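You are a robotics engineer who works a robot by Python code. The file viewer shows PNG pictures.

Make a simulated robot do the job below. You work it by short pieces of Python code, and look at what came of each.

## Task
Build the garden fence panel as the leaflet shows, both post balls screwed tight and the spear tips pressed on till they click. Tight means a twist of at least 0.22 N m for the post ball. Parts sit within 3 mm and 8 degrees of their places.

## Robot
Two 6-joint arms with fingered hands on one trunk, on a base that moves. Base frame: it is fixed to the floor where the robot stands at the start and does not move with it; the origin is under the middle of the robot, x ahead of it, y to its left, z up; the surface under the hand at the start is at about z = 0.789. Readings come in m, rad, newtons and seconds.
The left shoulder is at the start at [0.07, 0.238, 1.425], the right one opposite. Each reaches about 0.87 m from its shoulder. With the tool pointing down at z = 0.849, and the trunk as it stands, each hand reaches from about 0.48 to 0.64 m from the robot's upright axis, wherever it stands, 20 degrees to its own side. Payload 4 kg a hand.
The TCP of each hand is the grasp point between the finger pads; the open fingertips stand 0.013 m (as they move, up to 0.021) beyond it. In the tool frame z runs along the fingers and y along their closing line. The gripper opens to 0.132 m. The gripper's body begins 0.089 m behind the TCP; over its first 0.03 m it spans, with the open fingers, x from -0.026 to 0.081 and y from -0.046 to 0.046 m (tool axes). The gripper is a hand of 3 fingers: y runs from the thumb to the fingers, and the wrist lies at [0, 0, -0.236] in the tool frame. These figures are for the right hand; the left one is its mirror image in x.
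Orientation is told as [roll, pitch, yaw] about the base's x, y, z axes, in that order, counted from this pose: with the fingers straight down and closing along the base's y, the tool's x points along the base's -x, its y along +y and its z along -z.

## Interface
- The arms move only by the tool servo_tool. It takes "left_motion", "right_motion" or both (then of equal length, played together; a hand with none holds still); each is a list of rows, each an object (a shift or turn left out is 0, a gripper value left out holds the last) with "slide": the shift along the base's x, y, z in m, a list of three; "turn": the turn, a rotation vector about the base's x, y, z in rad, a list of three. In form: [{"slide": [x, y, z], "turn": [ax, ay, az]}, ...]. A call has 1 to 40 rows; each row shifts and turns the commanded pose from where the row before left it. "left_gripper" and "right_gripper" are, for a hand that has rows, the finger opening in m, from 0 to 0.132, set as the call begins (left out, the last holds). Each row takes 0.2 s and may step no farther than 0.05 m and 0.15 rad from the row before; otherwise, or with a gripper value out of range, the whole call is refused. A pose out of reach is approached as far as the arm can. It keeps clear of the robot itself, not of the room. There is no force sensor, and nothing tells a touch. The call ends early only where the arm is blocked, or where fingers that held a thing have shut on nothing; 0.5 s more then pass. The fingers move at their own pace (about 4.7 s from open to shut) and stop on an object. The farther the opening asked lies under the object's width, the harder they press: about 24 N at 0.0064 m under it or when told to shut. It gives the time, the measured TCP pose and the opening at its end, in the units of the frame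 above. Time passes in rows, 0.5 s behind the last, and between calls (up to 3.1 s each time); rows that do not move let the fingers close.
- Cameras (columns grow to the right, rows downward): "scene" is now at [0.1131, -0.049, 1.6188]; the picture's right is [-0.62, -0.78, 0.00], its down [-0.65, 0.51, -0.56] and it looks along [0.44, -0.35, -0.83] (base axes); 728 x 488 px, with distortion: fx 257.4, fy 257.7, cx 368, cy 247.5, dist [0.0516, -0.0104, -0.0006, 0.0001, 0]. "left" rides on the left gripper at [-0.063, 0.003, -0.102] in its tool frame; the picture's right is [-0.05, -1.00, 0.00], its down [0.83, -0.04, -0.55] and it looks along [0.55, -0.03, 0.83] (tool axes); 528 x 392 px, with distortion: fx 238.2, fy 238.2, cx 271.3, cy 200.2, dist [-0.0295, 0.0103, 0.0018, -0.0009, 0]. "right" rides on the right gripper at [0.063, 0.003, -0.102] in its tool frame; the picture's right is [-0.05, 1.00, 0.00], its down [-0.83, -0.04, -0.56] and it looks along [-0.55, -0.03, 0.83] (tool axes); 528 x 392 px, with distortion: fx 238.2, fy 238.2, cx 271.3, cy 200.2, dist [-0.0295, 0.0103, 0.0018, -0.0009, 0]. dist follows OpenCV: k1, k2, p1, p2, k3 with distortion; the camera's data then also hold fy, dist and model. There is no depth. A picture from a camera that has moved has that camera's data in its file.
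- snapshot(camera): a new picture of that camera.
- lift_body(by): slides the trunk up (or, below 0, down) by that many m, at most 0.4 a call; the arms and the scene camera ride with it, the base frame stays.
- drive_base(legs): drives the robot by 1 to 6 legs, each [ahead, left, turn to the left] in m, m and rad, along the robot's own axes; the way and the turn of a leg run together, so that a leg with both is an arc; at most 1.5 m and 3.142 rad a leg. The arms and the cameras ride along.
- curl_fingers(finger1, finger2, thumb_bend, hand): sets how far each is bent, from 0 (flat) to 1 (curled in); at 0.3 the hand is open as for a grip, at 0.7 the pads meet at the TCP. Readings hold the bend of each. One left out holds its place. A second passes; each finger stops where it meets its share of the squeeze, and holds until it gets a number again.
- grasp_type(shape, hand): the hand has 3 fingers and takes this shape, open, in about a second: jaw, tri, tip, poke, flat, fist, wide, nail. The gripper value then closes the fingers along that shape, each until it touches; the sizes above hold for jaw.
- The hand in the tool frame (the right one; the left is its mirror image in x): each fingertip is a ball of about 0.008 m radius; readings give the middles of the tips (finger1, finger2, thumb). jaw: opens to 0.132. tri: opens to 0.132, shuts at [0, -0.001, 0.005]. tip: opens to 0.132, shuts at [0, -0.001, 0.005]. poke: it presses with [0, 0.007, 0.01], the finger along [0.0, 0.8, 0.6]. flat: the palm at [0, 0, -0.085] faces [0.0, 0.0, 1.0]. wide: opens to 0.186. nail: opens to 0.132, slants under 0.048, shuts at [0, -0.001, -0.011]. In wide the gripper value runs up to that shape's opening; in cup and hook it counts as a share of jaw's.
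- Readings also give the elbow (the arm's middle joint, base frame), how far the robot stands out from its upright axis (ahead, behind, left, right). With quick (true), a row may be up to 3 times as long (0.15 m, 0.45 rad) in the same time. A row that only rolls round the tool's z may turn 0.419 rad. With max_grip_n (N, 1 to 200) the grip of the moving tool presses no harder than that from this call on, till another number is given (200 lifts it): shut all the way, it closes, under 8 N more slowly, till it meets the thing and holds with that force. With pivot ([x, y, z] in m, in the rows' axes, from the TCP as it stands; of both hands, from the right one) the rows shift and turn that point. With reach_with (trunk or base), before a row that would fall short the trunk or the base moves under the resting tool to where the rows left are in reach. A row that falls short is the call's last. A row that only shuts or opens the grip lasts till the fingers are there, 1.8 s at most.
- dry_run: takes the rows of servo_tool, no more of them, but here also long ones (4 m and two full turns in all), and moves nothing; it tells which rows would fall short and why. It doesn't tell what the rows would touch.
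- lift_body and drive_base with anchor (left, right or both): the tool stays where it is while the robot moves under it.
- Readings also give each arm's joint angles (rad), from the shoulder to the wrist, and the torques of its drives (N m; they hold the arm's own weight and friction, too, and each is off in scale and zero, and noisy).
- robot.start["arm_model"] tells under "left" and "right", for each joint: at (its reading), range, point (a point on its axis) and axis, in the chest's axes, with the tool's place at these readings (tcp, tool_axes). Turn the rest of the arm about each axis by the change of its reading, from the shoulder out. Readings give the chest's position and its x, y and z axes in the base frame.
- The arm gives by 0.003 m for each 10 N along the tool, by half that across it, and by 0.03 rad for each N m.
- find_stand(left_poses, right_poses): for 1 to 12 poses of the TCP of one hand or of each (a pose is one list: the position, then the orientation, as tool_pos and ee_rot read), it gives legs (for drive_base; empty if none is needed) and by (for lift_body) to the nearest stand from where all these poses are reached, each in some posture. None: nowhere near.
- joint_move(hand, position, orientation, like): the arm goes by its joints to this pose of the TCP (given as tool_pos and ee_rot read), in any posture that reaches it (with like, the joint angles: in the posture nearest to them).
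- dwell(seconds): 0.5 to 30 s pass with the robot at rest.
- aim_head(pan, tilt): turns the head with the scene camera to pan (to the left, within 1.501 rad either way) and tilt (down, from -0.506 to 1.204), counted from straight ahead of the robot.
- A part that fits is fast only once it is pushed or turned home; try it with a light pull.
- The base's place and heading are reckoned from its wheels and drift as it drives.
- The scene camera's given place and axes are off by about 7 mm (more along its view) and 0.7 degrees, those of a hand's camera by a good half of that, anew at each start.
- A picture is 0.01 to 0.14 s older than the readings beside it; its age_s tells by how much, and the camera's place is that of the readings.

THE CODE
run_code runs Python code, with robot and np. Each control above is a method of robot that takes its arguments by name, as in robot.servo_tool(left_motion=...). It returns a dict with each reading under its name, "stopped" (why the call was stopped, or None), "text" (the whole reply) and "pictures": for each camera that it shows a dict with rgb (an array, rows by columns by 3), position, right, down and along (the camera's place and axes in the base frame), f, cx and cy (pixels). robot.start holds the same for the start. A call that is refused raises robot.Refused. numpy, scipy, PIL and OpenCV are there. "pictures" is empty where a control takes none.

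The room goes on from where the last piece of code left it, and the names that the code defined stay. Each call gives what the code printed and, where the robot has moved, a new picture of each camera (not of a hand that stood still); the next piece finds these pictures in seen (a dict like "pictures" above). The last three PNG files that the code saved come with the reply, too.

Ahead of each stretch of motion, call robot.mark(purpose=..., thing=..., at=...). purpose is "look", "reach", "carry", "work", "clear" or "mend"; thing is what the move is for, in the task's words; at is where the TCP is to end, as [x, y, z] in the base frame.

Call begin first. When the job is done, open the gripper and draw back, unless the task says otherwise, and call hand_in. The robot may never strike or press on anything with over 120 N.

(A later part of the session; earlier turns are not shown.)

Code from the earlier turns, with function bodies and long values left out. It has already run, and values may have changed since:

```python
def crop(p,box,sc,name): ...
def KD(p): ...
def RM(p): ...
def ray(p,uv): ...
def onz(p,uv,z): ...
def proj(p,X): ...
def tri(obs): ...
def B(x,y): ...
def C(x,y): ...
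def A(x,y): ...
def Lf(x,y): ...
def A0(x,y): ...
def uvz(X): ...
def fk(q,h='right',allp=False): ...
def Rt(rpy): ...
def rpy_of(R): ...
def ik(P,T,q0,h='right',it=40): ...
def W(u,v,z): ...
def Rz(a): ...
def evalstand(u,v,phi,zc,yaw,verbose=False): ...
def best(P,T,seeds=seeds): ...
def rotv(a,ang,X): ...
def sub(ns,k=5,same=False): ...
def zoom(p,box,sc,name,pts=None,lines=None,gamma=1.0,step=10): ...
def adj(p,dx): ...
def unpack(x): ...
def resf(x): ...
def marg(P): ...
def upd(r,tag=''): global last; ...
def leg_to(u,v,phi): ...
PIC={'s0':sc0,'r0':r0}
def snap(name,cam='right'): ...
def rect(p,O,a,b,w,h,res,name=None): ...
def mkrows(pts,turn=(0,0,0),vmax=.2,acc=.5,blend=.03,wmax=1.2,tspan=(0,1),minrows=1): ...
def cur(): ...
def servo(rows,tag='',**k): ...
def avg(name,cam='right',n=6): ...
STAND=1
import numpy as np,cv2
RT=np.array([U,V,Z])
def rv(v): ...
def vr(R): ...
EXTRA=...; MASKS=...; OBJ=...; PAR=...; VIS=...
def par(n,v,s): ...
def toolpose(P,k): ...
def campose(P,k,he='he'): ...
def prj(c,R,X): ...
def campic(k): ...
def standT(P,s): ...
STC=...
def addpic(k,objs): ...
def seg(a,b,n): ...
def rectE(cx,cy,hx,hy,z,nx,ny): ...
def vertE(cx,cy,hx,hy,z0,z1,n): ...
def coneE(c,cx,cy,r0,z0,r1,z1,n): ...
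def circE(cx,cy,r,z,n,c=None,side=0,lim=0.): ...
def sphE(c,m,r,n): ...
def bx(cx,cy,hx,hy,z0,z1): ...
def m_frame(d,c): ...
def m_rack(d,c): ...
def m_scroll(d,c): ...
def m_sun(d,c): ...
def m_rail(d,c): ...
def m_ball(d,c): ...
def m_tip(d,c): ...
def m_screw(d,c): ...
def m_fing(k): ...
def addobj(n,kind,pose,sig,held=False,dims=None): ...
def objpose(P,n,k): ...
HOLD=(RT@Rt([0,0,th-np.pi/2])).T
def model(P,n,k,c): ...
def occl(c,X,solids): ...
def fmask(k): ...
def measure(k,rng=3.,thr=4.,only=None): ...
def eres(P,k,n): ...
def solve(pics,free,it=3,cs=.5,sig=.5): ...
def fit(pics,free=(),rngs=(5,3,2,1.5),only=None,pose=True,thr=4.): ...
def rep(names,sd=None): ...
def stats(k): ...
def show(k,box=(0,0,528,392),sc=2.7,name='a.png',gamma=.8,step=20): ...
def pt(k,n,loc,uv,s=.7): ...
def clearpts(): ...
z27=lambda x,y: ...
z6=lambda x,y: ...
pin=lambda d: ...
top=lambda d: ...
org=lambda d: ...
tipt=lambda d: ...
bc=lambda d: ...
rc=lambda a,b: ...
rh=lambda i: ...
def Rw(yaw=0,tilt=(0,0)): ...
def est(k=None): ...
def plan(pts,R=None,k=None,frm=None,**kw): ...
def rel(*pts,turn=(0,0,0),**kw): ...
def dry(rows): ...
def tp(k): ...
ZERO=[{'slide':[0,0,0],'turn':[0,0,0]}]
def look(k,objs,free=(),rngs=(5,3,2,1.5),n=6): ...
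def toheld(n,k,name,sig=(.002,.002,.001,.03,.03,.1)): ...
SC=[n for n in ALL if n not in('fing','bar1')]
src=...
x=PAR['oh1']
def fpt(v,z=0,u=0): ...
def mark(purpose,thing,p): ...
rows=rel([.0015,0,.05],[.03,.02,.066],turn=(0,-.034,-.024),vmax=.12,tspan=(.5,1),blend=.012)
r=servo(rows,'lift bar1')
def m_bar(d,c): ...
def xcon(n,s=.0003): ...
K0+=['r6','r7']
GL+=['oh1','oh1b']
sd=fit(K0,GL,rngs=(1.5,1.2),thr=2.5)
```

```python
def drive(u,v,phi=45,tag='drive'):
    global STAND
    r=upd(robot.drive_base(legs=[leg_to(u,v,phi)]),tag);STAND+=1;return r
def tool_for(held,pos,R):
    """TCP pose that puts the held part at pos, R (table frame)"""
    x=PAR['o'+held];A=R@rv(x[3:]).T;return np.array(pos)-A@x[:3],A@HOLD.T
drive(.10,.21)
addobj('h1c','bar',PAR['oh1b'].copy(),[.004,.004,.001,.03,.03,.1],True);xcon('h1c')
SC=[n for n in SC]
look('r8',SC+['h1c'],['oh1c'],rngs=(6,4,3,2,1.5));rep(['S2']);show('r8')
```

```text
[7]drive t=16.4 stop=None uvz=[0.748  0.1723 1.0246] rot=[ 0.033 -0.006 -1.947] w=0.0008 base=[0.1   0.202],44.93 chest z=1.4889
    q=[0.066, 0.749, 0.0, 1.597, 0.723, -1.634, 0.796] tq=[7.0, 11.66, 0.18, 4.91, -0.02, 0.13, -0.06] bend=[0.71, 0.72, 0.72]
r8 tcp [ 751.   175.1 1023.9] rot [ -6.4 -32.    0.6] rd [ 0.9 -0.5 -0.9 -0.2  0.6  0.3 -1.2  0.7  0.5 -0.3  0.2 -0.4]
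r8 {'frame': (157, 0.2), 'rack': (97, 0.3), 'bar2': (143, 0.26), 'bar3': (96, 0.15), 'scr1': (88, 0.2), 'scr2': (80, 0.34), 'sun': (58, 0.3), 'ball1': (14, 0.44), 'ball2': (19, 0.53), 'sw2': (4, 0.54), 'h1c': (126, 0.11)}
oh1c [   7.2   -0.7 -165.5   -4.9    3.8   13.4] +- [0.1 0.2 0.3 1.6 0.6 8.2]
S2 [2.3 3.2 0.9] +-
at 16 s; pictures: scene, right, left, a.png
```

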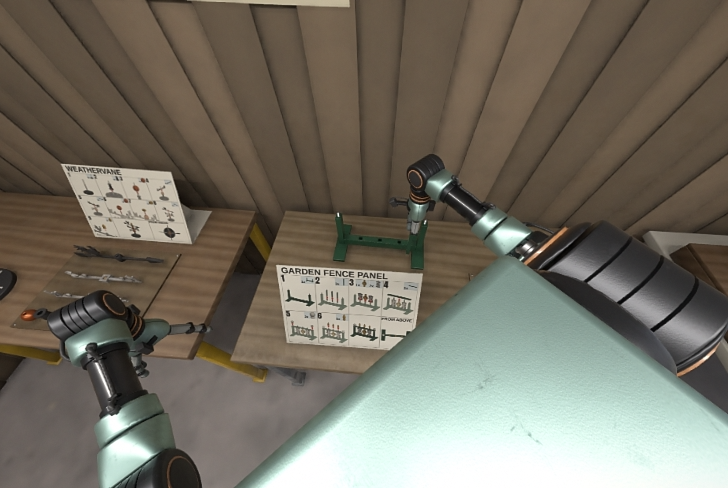

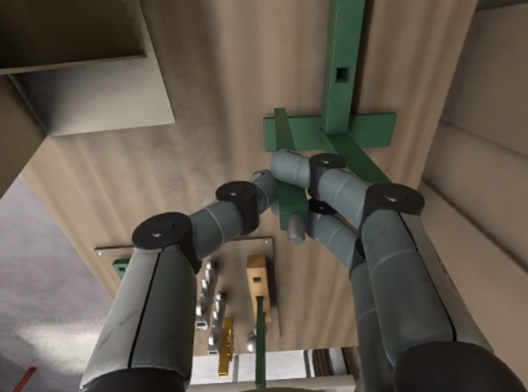

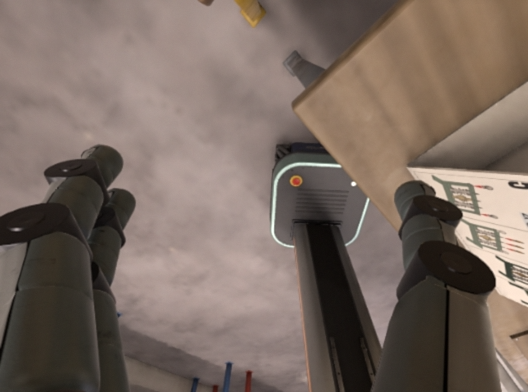

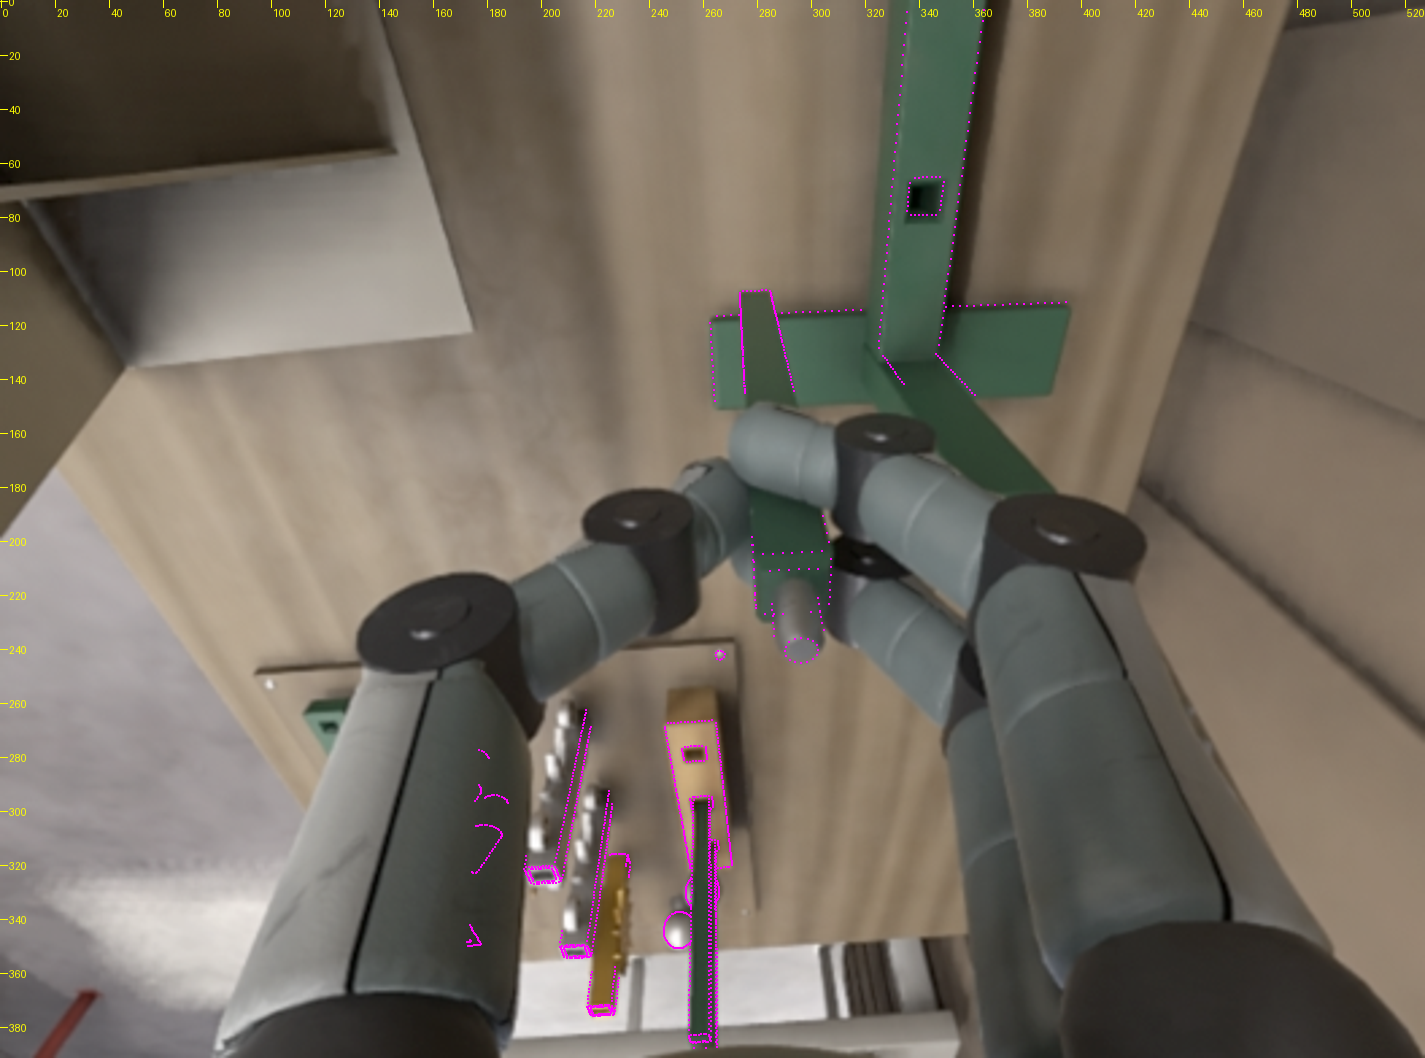

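```python
def fmask(k):
    m=np.zeros((392,528),np.uint8);c,R=campose(PAR,k);a,A=toolpose(PAR,k);T=np.array(PIC[k]['st']['right_fingertips']);q=prj(c,R,T@A.T+a)
    I=lambda p:(int(round(p[0])),int(round(p[1])))
    KP=np.array([[[(326,161),(394,197),(435,392)],[(320,205),(375,250),(405,392)],[(236,194),(161,232),(135,392)]],
        [[(361,162),(430,201),(455,392)],[(353,206),(410,250),(415,392)],[(201,194),(125,238),(125,392)]],
        [[(447,163),(477,210),(465,392)],[(430,210),(440,260),(425,392)],[(115,200),(98,248),(120,392)]]],float)
    for j in range(3):
        w=2*(abs(T[j,1])-(.009 if j==2 else .008));P=np.array([[np.interp(w,[-.005,.029,.132],KP[:,j,i,x]) for x in(0,1)] for i in range(3)])
        if not(j==1 and 'fing' not in VIS[k] and w<.05): cv2.line(m,I(q[j]),I(P[0]+[(-6,-5,6)[j],10]),1,(38,33,38)[j]);cv2.ellipse(m,I(P[0]+[0,(11,11,15)[j]]),(24,(25,22,31)[j]),0,0,360,1,-1)
        cv2.ellipse(m,I(P[0]),((23,12,24)[j],14),0,0,360,1,-1)
        cv2.line(m,I(P[0]+[(5,15,0)[j],18]),I(P[1]+[0,22]),1,46);cv2.ellipse(m,I(P[1]),(39,25),0,0,360,1,-1)
        cv2.fillPoly(m,[np.array([P[1]+[-36,0],P[1]+[37,0],P[1]+[44,40],P[2]+[(70,45,62)[j],0],P[2]+[-(66,50,62)[j],0],P[1]+[-40,40]],np.int32)],1)
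    for poly in MASKS.get(k,[]): cv2.fillPoly(m,[np.array(poly,np.int32)],1)
    return m
K0.append('r8');GL+=['oh1c']
PAR['dframe'][8]=.0085;PAR['dframe'][9]=.003;PAR['oframe'][1]-=.0015
sd=fit(K0,GL,rngs=(2.5,2,1.5,1.2),thr=2.5);rep(['he','z0','oframe','dframe','oh1c','dbar','S2'],sd);tp('r8');stats('r8')
show('r8',(240,0,420,200),6,'a.png');show('r2',(240,180,400,360),6,'b.png');show('r3',(400,30,528,180),7,'c.png')
```

```text
he [-1.  -1.9 -2.5 -0.4  3.  -9.5] +- [0.1 0.3 0.2 0.7 0.6 2.6]
z0 [789.8] +- [0.4]
oframe [838.6 285.1  -0.   -0.    0.   -3.3] +- [1.6 1.1 0.  0.  0.  2.9]
dframe [ 80.  160.1  12.5 166.5  37.4  94.7  24.3   1.4   7.8   1.9 186.4  14.3] +- [0.1 0.2 0.  0.4 0.4 0.2 0.1 0.4 0.1 0.3 0.6 0.1]
oh1c [   7.4   -1.  -165.6   -6.4    2.9   13.6] +- [0.2 0.5 0.4 3.2 0.9 8.5]
dbar [  6.  189.5   3.5 204.7   3.2   0.8   5.7   2.3] +- [0.  0.3 0.  0.3 0.2 0.1 2.2 0. ]
S2 [1.9 4.3 3.1] +- [1.4 1.2 1.6]
r8 tcp [ 750.6  176.2 1024. ] rot [ -6.2 -32.6   2.7] rd [ 0.9 -0.5 -0.8 -0.1  0.2  0.3 -1.2  0.7  0.5 -0.2 -0.1 -0.4]
r8 {'frame': (212, 0.16), 'rack': (97, 0.18), 'bar2': (147, 0.23), 'bar3': (94, 0.12), 'scr1': (72, 0.15), 'scr2': (78, 0.33), 'sun': (56, 0.33), 'rail': (14, 0.25), 'ball1': (12, 0.31), 'ball2': (18, 0.47), 'sw1': (5, 0.47), 'sw2': (4, 0.64), 'h1c': (141, 0.12)}
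at 16 s; pictures: a.png, b.png, c.png
```

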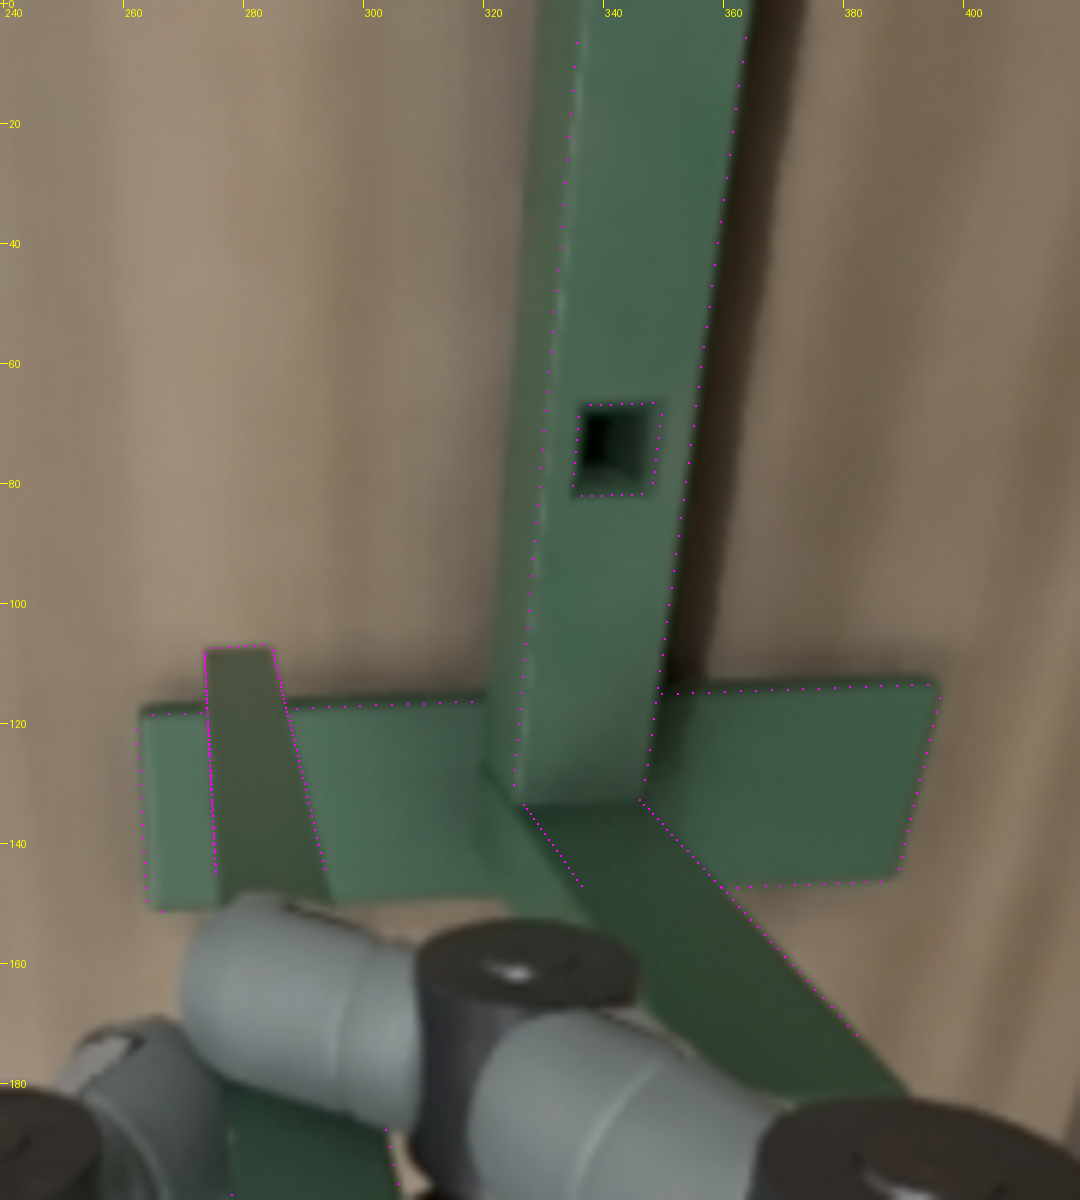

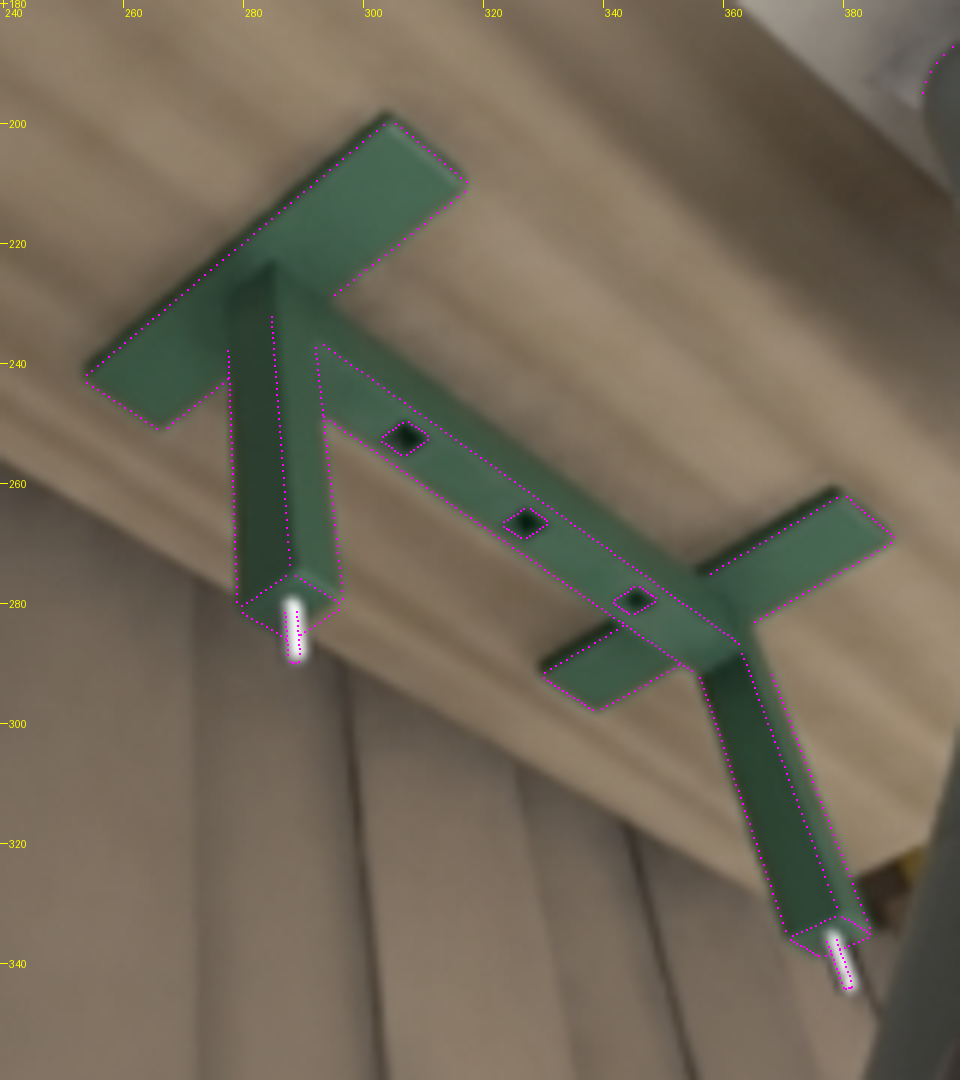

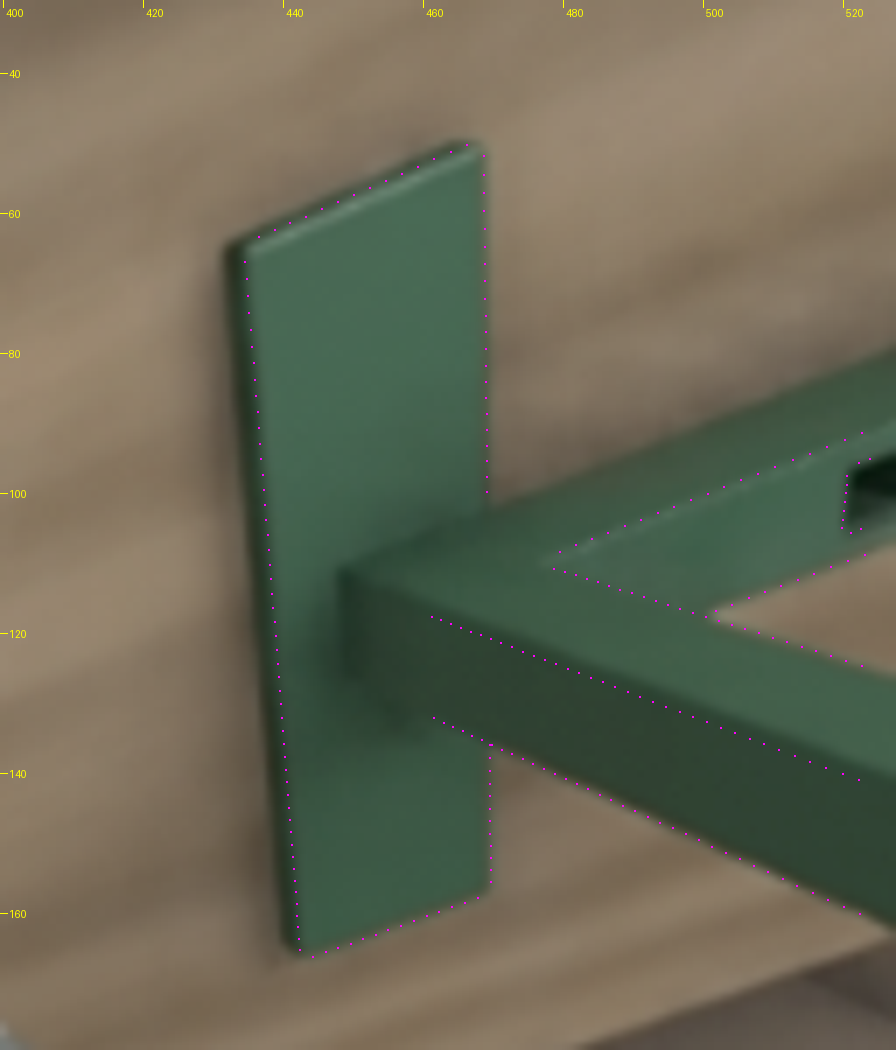

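```python
def FR(): return objpose(PAR,'frame',None)[1]
def infr(n,k,loc=(0,0,0)):
    p,R=objpose(PAR,n,k);f,F=objpose(PAR,'frame',None);x=F.T@(p+R@np.array(loc,float)-f);a=vr(F.T@R)
    print(n,k,'in frame mm',np.round(x*1000,1),'rot',np.round(a*1000,1));return x,a
RZ=PAR['dframe'][4]
p,R=tool_for('h1c',fpt(-.08,RZ+.007),FR());mark('carry','first bar to the right hole of the frame',p-[0,0,.04])
rows=plan([p+[0,0,.02],p],R,'r8',vmax=.12);assert dry(rows);servo(rows,'hover hR')
def reheld(old,new,con=True,sig=(.004,.004,.001,.03,.03,.1)):
    addobj(new,OBJ[old][0],PAR['o'+old].copy(),np.array(sig),True,OBJ[old][1])
    if con: xcon(new)
reheld('h1c','h1d');look('r9',SC+['h1d'],['oh1d']);infr('h1d','r9');show('r9',(200,40,380,260),5.5)
```

```text
[8]hover hR t=18.1 stop=None uvz=[0.8283 0.2015 0.9987] rot=[ 0.004  0.005 -1.962] w=0.0007 base=[0.1    0.2019],44.93 chest z=1.4888
    q=[0.449, 0.581, 0.0, 1.059, 0.52, -1.573, 0.527] tq=[11.27, 10.14, 0.34, 6.05, -0.13, 0.08, -0.03] bend=[0.71, 0.72, 0.72]
r9 tcp [830.5 203.9 998.2] rot [  4.9  -0.4 -15.7] rd [-0.1 -0.3 -0.6 -0.   2.  -0.6  0.2  0.4  0.9  0.2  0.4  0.7]
r9 {'frame': (213, 0.26), 'rack': (88, 0.12), 'bar2': (98, 0.15), 'bar3': (89, 0.41), 'sun': (17, 0.12), 'rail': (41, 0.15), 'ball1': (15, 0.89), 'ball2': (5, 1.02), 'sw1': (4, 0.15), 'sw2': (5, 0.64), 'h1d': (125, 0.12)}
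oh1d [   7.6   -0.7 -165.7   -4.8    2.1   11.7] +- [0.1 0.2 0.3 1.6 0.6 8.6]
h1d r9 in frame mm [ -0.2 -81.2  42.8] rot [ 0.   1.7 -0.7]
at 18 s; pictures: scene, right, a.png
```

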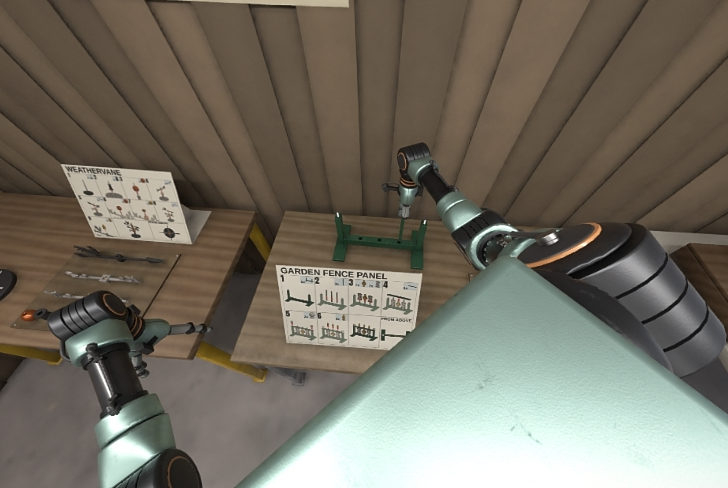

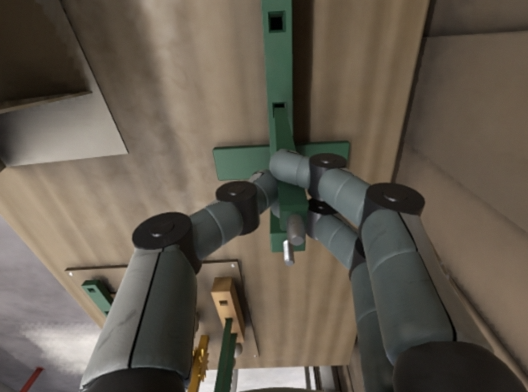

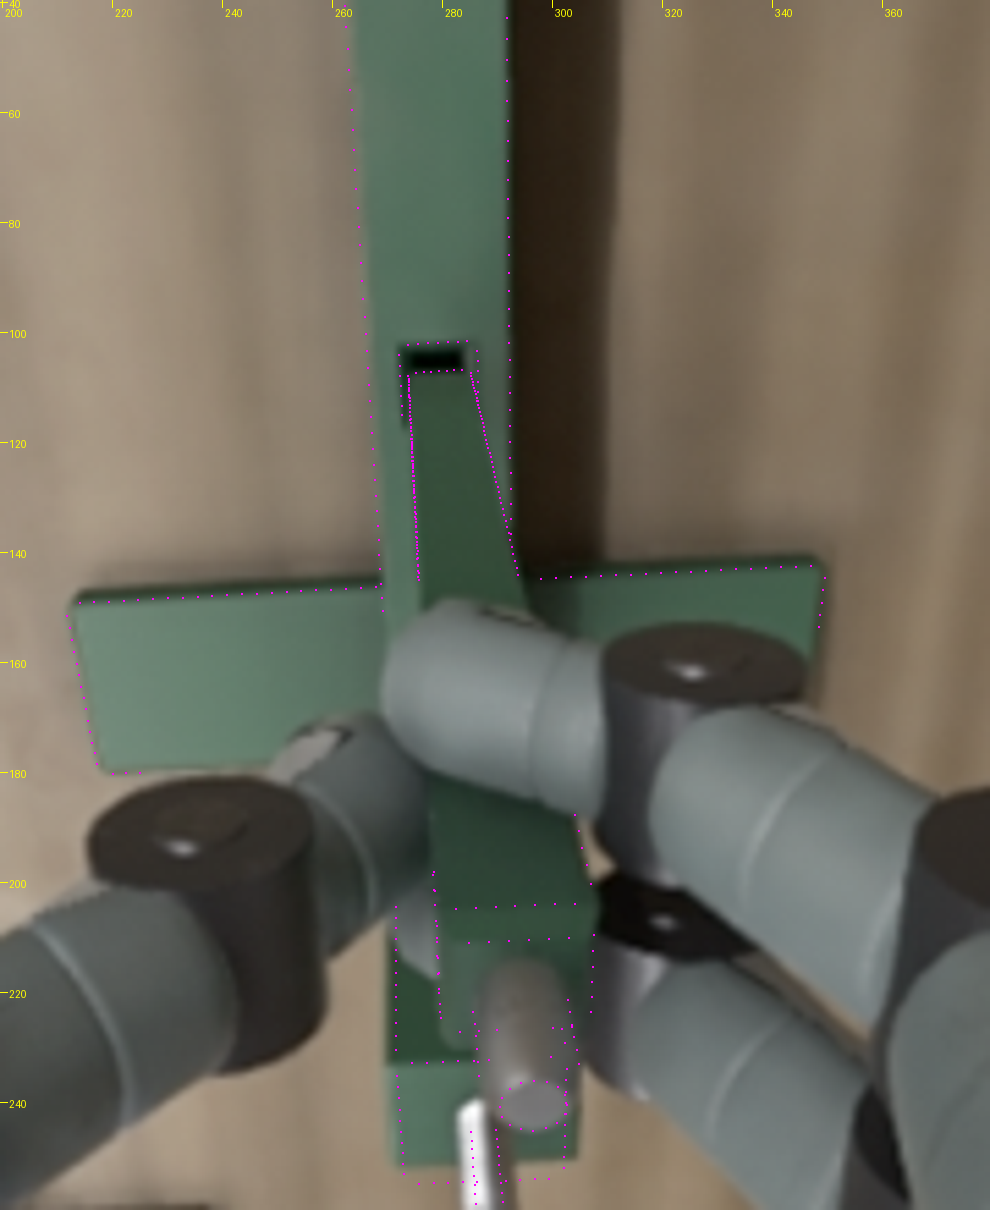

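```python
def m_frame(d,c):
    pit,pv,ph,pz,rz,fu,fv,fz,hh,sr,sz,rh=d;E=[];Bx=[]
    for s in(-1,1):
        E+=rectE(0,s*pv,fu,fv,fz,50,14)+rectE(0,s*pv,rh,ph,pz,14,14)+vertE(0,s*pv,rh,ph,rz,pz,40)+coneE(c,0,s*pv,sr,pz,sr,sz-.001,10)+circE(0,s*pv,sr*.8,sz,16,c,-1,.3)+[seg([-rh,s*(pv-ph),rz],[rh,s*(pv-ph),rz],10)]
        Bx+=[bx(0,s*pv,rh,ph,0,pz),bx(0,s*pv,fu,fv,0,fz),bx(0,s*pv,sr*.55,sr*.55,0,sz)]
    E+=rectE(0,0,rh,pv-ph,rz,2,90)[2:]
    for s in(-1,0,1):E+=rectE(0,s*pit,hh,hh,rz,7,7)
    return E,Bx+[bx(0,0,rh,pv,fz,rz)]
PAR['dframe'][[2,9,11]]=[.012,.003,.014]
K0.append('r9');GL+=['oh1d']
sd=fit(K0,GL,rngs=(2.5,2,1.5,1.2),thr=2.5);rep(['he','z0','oframe','dframe','drack','oh1d','dbar','S2'],sd);tp('r9');stats('r9')
x,a=infr('h1d','r9');show('r9',(200,0,380,280),4.4)
```

```text
he [ -1.   -2.   -2.5  -0.2   3.  -10.4] +- [0.1 0.3 0.2 0.6 0.6 2.6]
z0 [789.7] +- [0.4]
oframe [838.7 285.1  -0.   -0.    0.   -3.4] +- [1.5 1.1 0.  0.  0.  2.8]
dframe [ 80.1 160.   10.7 165.2  37.4  94.7  24.3   1.8   8.2   3.8 185.8  14.2] +- [0.1 0.1 0.1 0.4 0.4 0.1 0.1 0.3 0.1 0.1 0.5 0. ]
drack [18.1 94.8 34.2 60.1  8.5] +- [0.  0.1 0.2 0.1 0.1]
oh1d [   7.5   -0.8 -165.7   -5.3    2.3   13.3] +- [0.2 0.5 0.4 3.  0.9 9. ]
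dbar [  5.9 189.6   3.5 204.8   3.2   0.8   5.6   2.3] +- [0.  0.3 0.  0.3 0.2 0.1 2.  0. ]
S2 [2.  3.3 1.8] +- [1.3 1.1 1.3]
r9 tcp [830.2 204.  998.8] rot [  5.5  -1.9 -15.6] rd [-0.  -1.2  0.1  0.3  1.2 -0.8  0.1 -0.3  1.3  0.5 -0.3  0.3]
r9 {'frame': (261, 0.2), 'rack': (88, 0.1), 'bar2': (93, 0.11), 'bar3': (88, 0.33), 'sun': (18, 0.13), 'rail': (40, 0.14), 'ball1': (14, 0.51), 'ball2': (4, 0.78), 'sw1': (4, 0.14), 'sw2': (4, 0.41), 'h1d': (132, 0.11)}
h1d r9 in frame mm [ -0.4 -81.1  43.4] rot [0.2 0.4 1. ]
at 18 s; pictures: a.png
```

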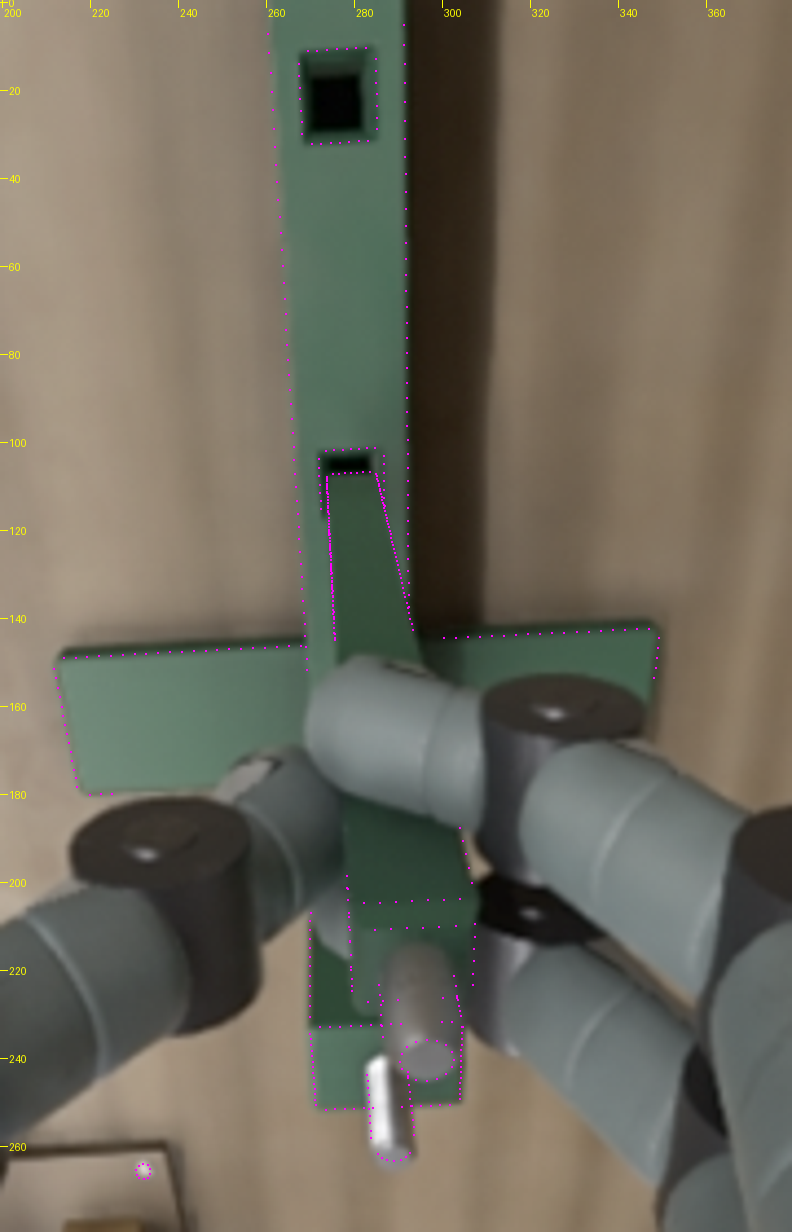

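```python
rows=rel([.0004,.0011,-.004],[.0004,.0011,-.038],vmax=.04,blend=.002)
r=servo(rows,'insert bar1');print(r['right_fingertips'])
reheld('h1d','h1e',sig=(.004,.004,.01,.03,.03,.1));look('r10',SC+['h1e'],['oh1e']);infr('h1e','r10');show('r10',(200,0,380,330),3.8)
```

```text
[9]insert bar1 t=19.4 stop=None uvz=[0.8301 0.2009 0.9588] rot=[ 0.004  0.003 -1.964] w=0.0007 base=[0.1    0.2019],44.93 chest z=1.4888
    q=[0.478, 0.538, 0.0, 0.908, 0.476, -1.457, 0.476] tq=[12.03, 8.8, 0.01, 5.53, -0.1, -0.03, -0.08] bend=[0.71, 0.72, 0.72]
[[0.0121, 0.0061, 0.0048], [-0.0123, 0.005, 0.003], [0.0001, -0.0059, 0.002]]
r10 tcp [831.6 203.8 959.7] rot [  5.3  -2.5 -17.1] rd [ 0.3  0.6  1.1  1.3  0.8 -0.2 -0.4 -0.8 -0.3  1.1 -0.4  0.2]
r10 {'frame': (276, 0.26), 'rack': (88, 0.12), 'bar2': (67, 0.21), 'bar3': (62, 0.45), 'sun': (11, 0.17), 'rail': (60, 0.13), 'ball1': (13, 0.67), 'ball2': (6, 0.63), 'sw1': (7, 0.47), 'sw2': (5, 0.55), 'h1e': (97, 0.19)}
oh1e [   7.    -0.1 -165.5   -1.3    5.    18.7] +- [0.2 1.5 0.5 9.  1.  9.2]
h1e r10 in frame mm [  0.6 -80.6   4.6] rot [4.  2.4 4.9]
at 19 s; pictures: scene, right, a.png
```

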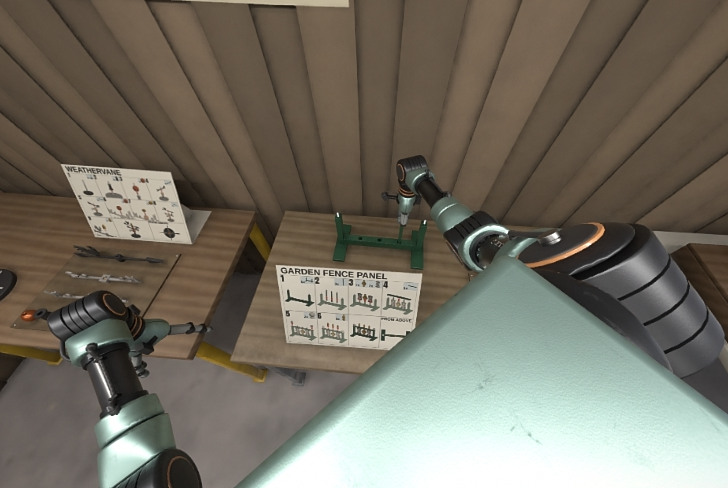

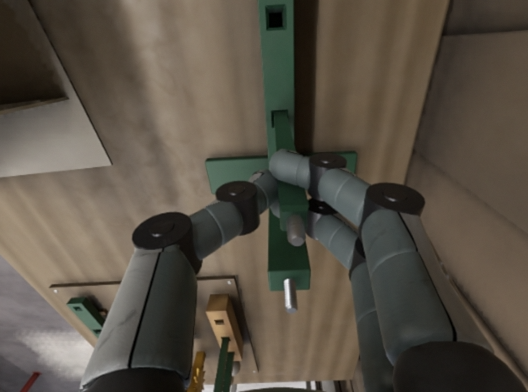

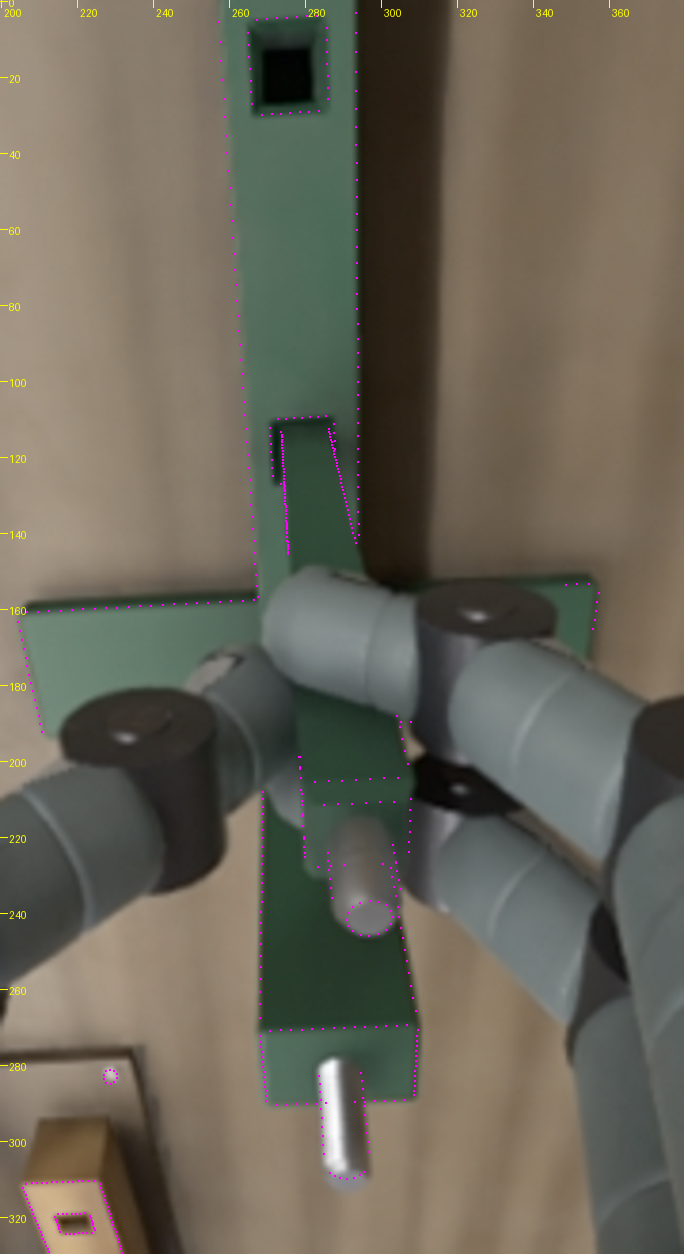

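```python
mark('clear','first bar',est()[0]+[-.1,0,.07])
r=upd(robot.curl_fingers(finger1=0.58,hand='right'),'unwedge');print(r['right_fingertips'])
r=servo(ZERO,'open',right_gripper=.04);print(r['right_fingertips'])
addobj('fb1','bar',np.r_[fpt(-.08,.003)-[0,0,PAR['z0'][0]],0,0,0],[.0007,.0007,.006,.03,.03,.1])
SC=SC+['fb1']
look('r11',SC+['fing'],['ofb1'],rngs=(8,5,3,2,1.5));infr('fb1','r11');infr('fb1','r11',(0,0,.205));show('r11',(180,0,400,330),3.8)
```

```text
[10]unwedge t=20.7 stop=None uvz=[0.8286 0.202  0.9602] rot=[ 0.004  0.005 -1.96 ] w=0.0039 base=[0.1    0.2019],44.93 chest z=1.4888
    q=[0.478, 0.536, 0.0, 0.908, 0.478, -1.457, 0.473] tq=[12.73, 11.28, 0.2, 6.38, -0.21, 0.52, 0.01] bend=[0.67, 0.71, 0.75]
[[0.0122, 0.0151, 0.0031], [-0.0123, 0.0067, 0.0041], [0.0, -0.0004, -0.0004]]
[11]open t=22.6 stop=None uvz=[0.8297 0.2013 0.9596] rot=[ 0.006  0.003 -1.964] w=0.0388 base=[0.1001 0.2019],44.93 chest z=1.4888
    q=[0.478, 0.536, 0.0, 0.906, 0.475, -1.456, 0.476] tq=[11.89, 8.63, 0.54, 5.07, -0.07, -0.01, -0.04] bend=[0.58, 0.58, 0.59]
[[0.0122, 0.0274, 0.0052], [-0.0123, 0.0271, 0.0045], [0.0002, -0.0292, 0.0035]]
r11 tcp [831.4 204.1 959.2] rot [  5.2  -4.1 -17.1] rd [ 0.6 -0.3 -0.4  1.2  1.1 -0.5 -0.8  0.4  0.4 -0.4 -0.5  0.4]
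r11 {'frame': (311, 0.27), 'rack': (88, 0.12), 'bar2': (66, 0.21), 'bar3': (57, 0.48), 'scr1': (18, 0.18), 'scr2': (44, 0.23), 'sun': (19, 0.25), 'rail': (22, 0.12), 'ball1': (13, 0.66), 'ball2': (6, 0.67), 'sw1': (6, 0.78), 'sw2': (5, 0.49), 'fb1': (172, 0.1), 'fing': (38, 0.56)}
ofb1 [838.4 205.    3.8  -0.1  -1.9 -19.9] +- [0.1 0.6 0.4 4.  0.8 5.9]
fb1 r11 in frame mm [  0.1 -80.1   3.8] rot [ -0.1  -1.9 -16.5]
fb1 r11 in frame mm [ -0.3 -80.  208.8] rot [ -0.1  -1.9 -16.5]
at 23 s; pictures: scene, right, a.png
```

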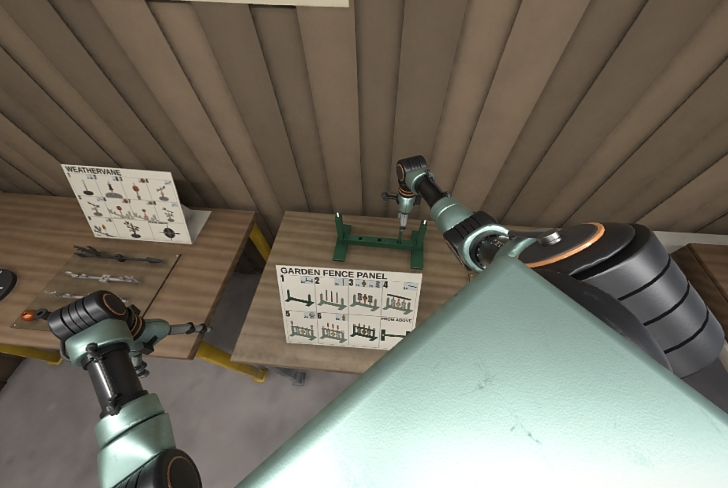

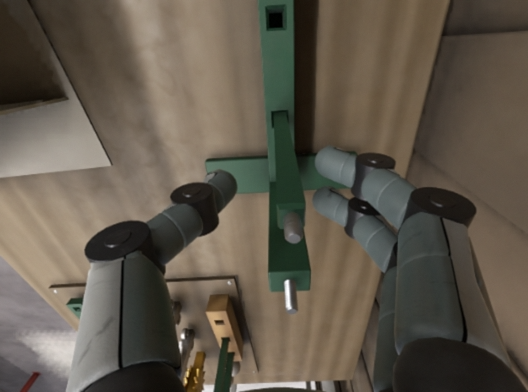

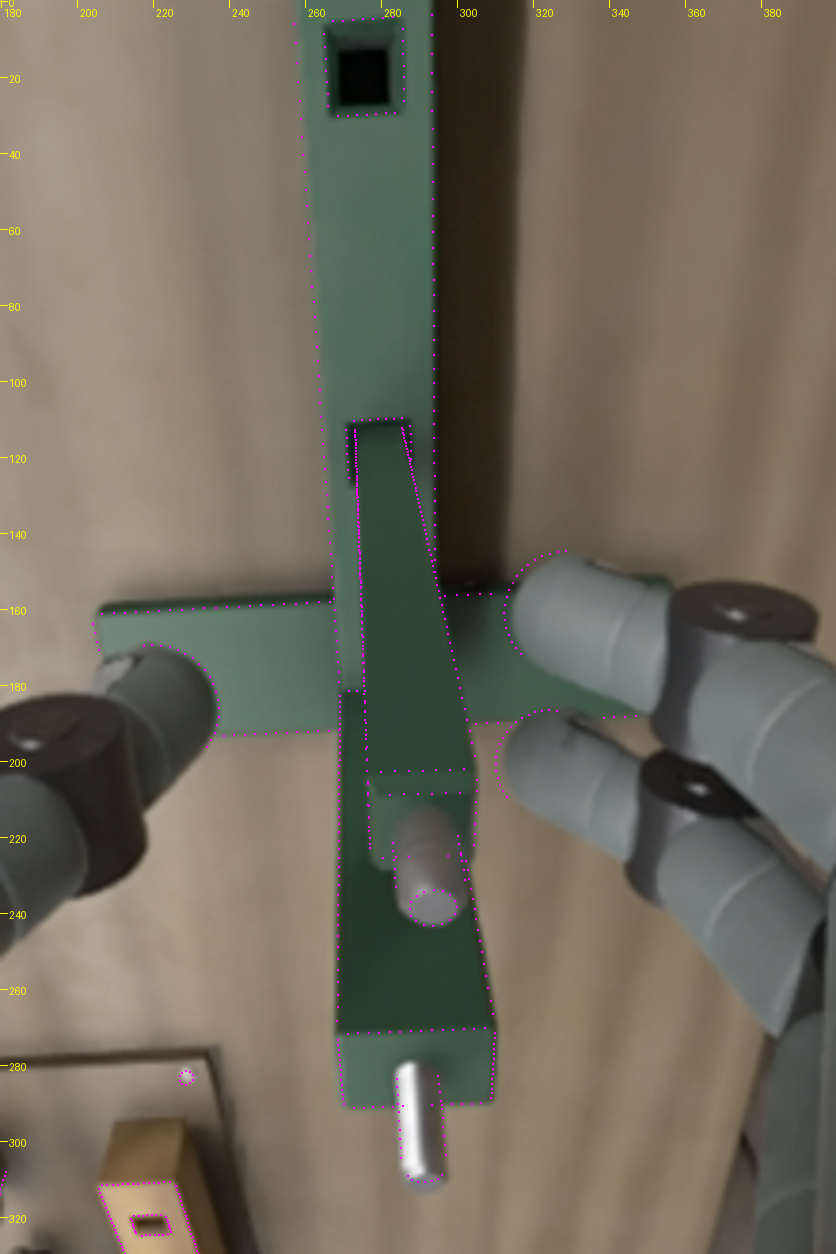

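```python
p,A=est('r11')
mark('reach','second bar in the rack',[.7136,-.2113,.957])
rows=plan([p+[.004,0,.066],[.72,.16,1.03]],Rw(.02),'r11',tspan=(.3,1),blend=.012);assert dry(rows);servo(rows,'clear bar1')
drive(.10,-.165)
look('r12',SC+['fing'],rngs=(8,6,4,3,2,1.5));rep(['S%d'%STAND]);show('r12')
```

```text
[12]clear bar1 t=24.5 stop=None uvz=[0.7161 0.1587 1.0329] rot=[ 0.001  0.001 -1.932] w=0.0383 base=[0.1001 0.2019],44.93 chest z=1.4888
    q=[-0.056, 0.843, 0.0, 1.73, 0.841, -1.618, 0.883] tq=[6.06, 11.2, 0.31, 3.81, -0.07, -0.04, -0.1] bend=[0.58, 0.58, 0.59]
[13]drive t=27.4 stop=None uvz=[ 0.7163 -0.2035  1.0324] rot=[ 0.    -0.001 -1.922] w=0.0383 base=[ 0.1046 -0.1585],45.05 chest z=1.4887
    q=[-0.058, 0.843, 0.0, 1.728, 0.841, -1.618, 0.883] tq=[6.49, 11.04, 0.33, 4.02, -0.12, -0.13, -0.11] bend=[0.58, 0.58, 0.59]
r12 tcp [ 718.5 -201.3 1031.6] rot [ 0.5  0.1 26.8] rd [ 0.5 -0.2 -0.9  0.8  0.1 -0.1 -0.7  0.3  0.5  0.1 -1.1  0. ]
r12 {'rack': (191, 0.12), 'bar2': (107, 0.16), 'bar3': (94, 0.2), 'scr1': (115, 0.19), 'scr2': (106, 0.17), 'sun': (38, 0.16), 'rail': (313, 0.13), 'ball1': (16, 0.28), 'ball2': (27, 0.49), 'tip1': (57, 0.15), 'tip2': (47, 0.12), 'tip3': (47, 0.12), 'fing': (39, 0.95)}
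S3 [1.8 2.3 2.9] +-
at 27 s; pictures: scene, right, left, a.png
```

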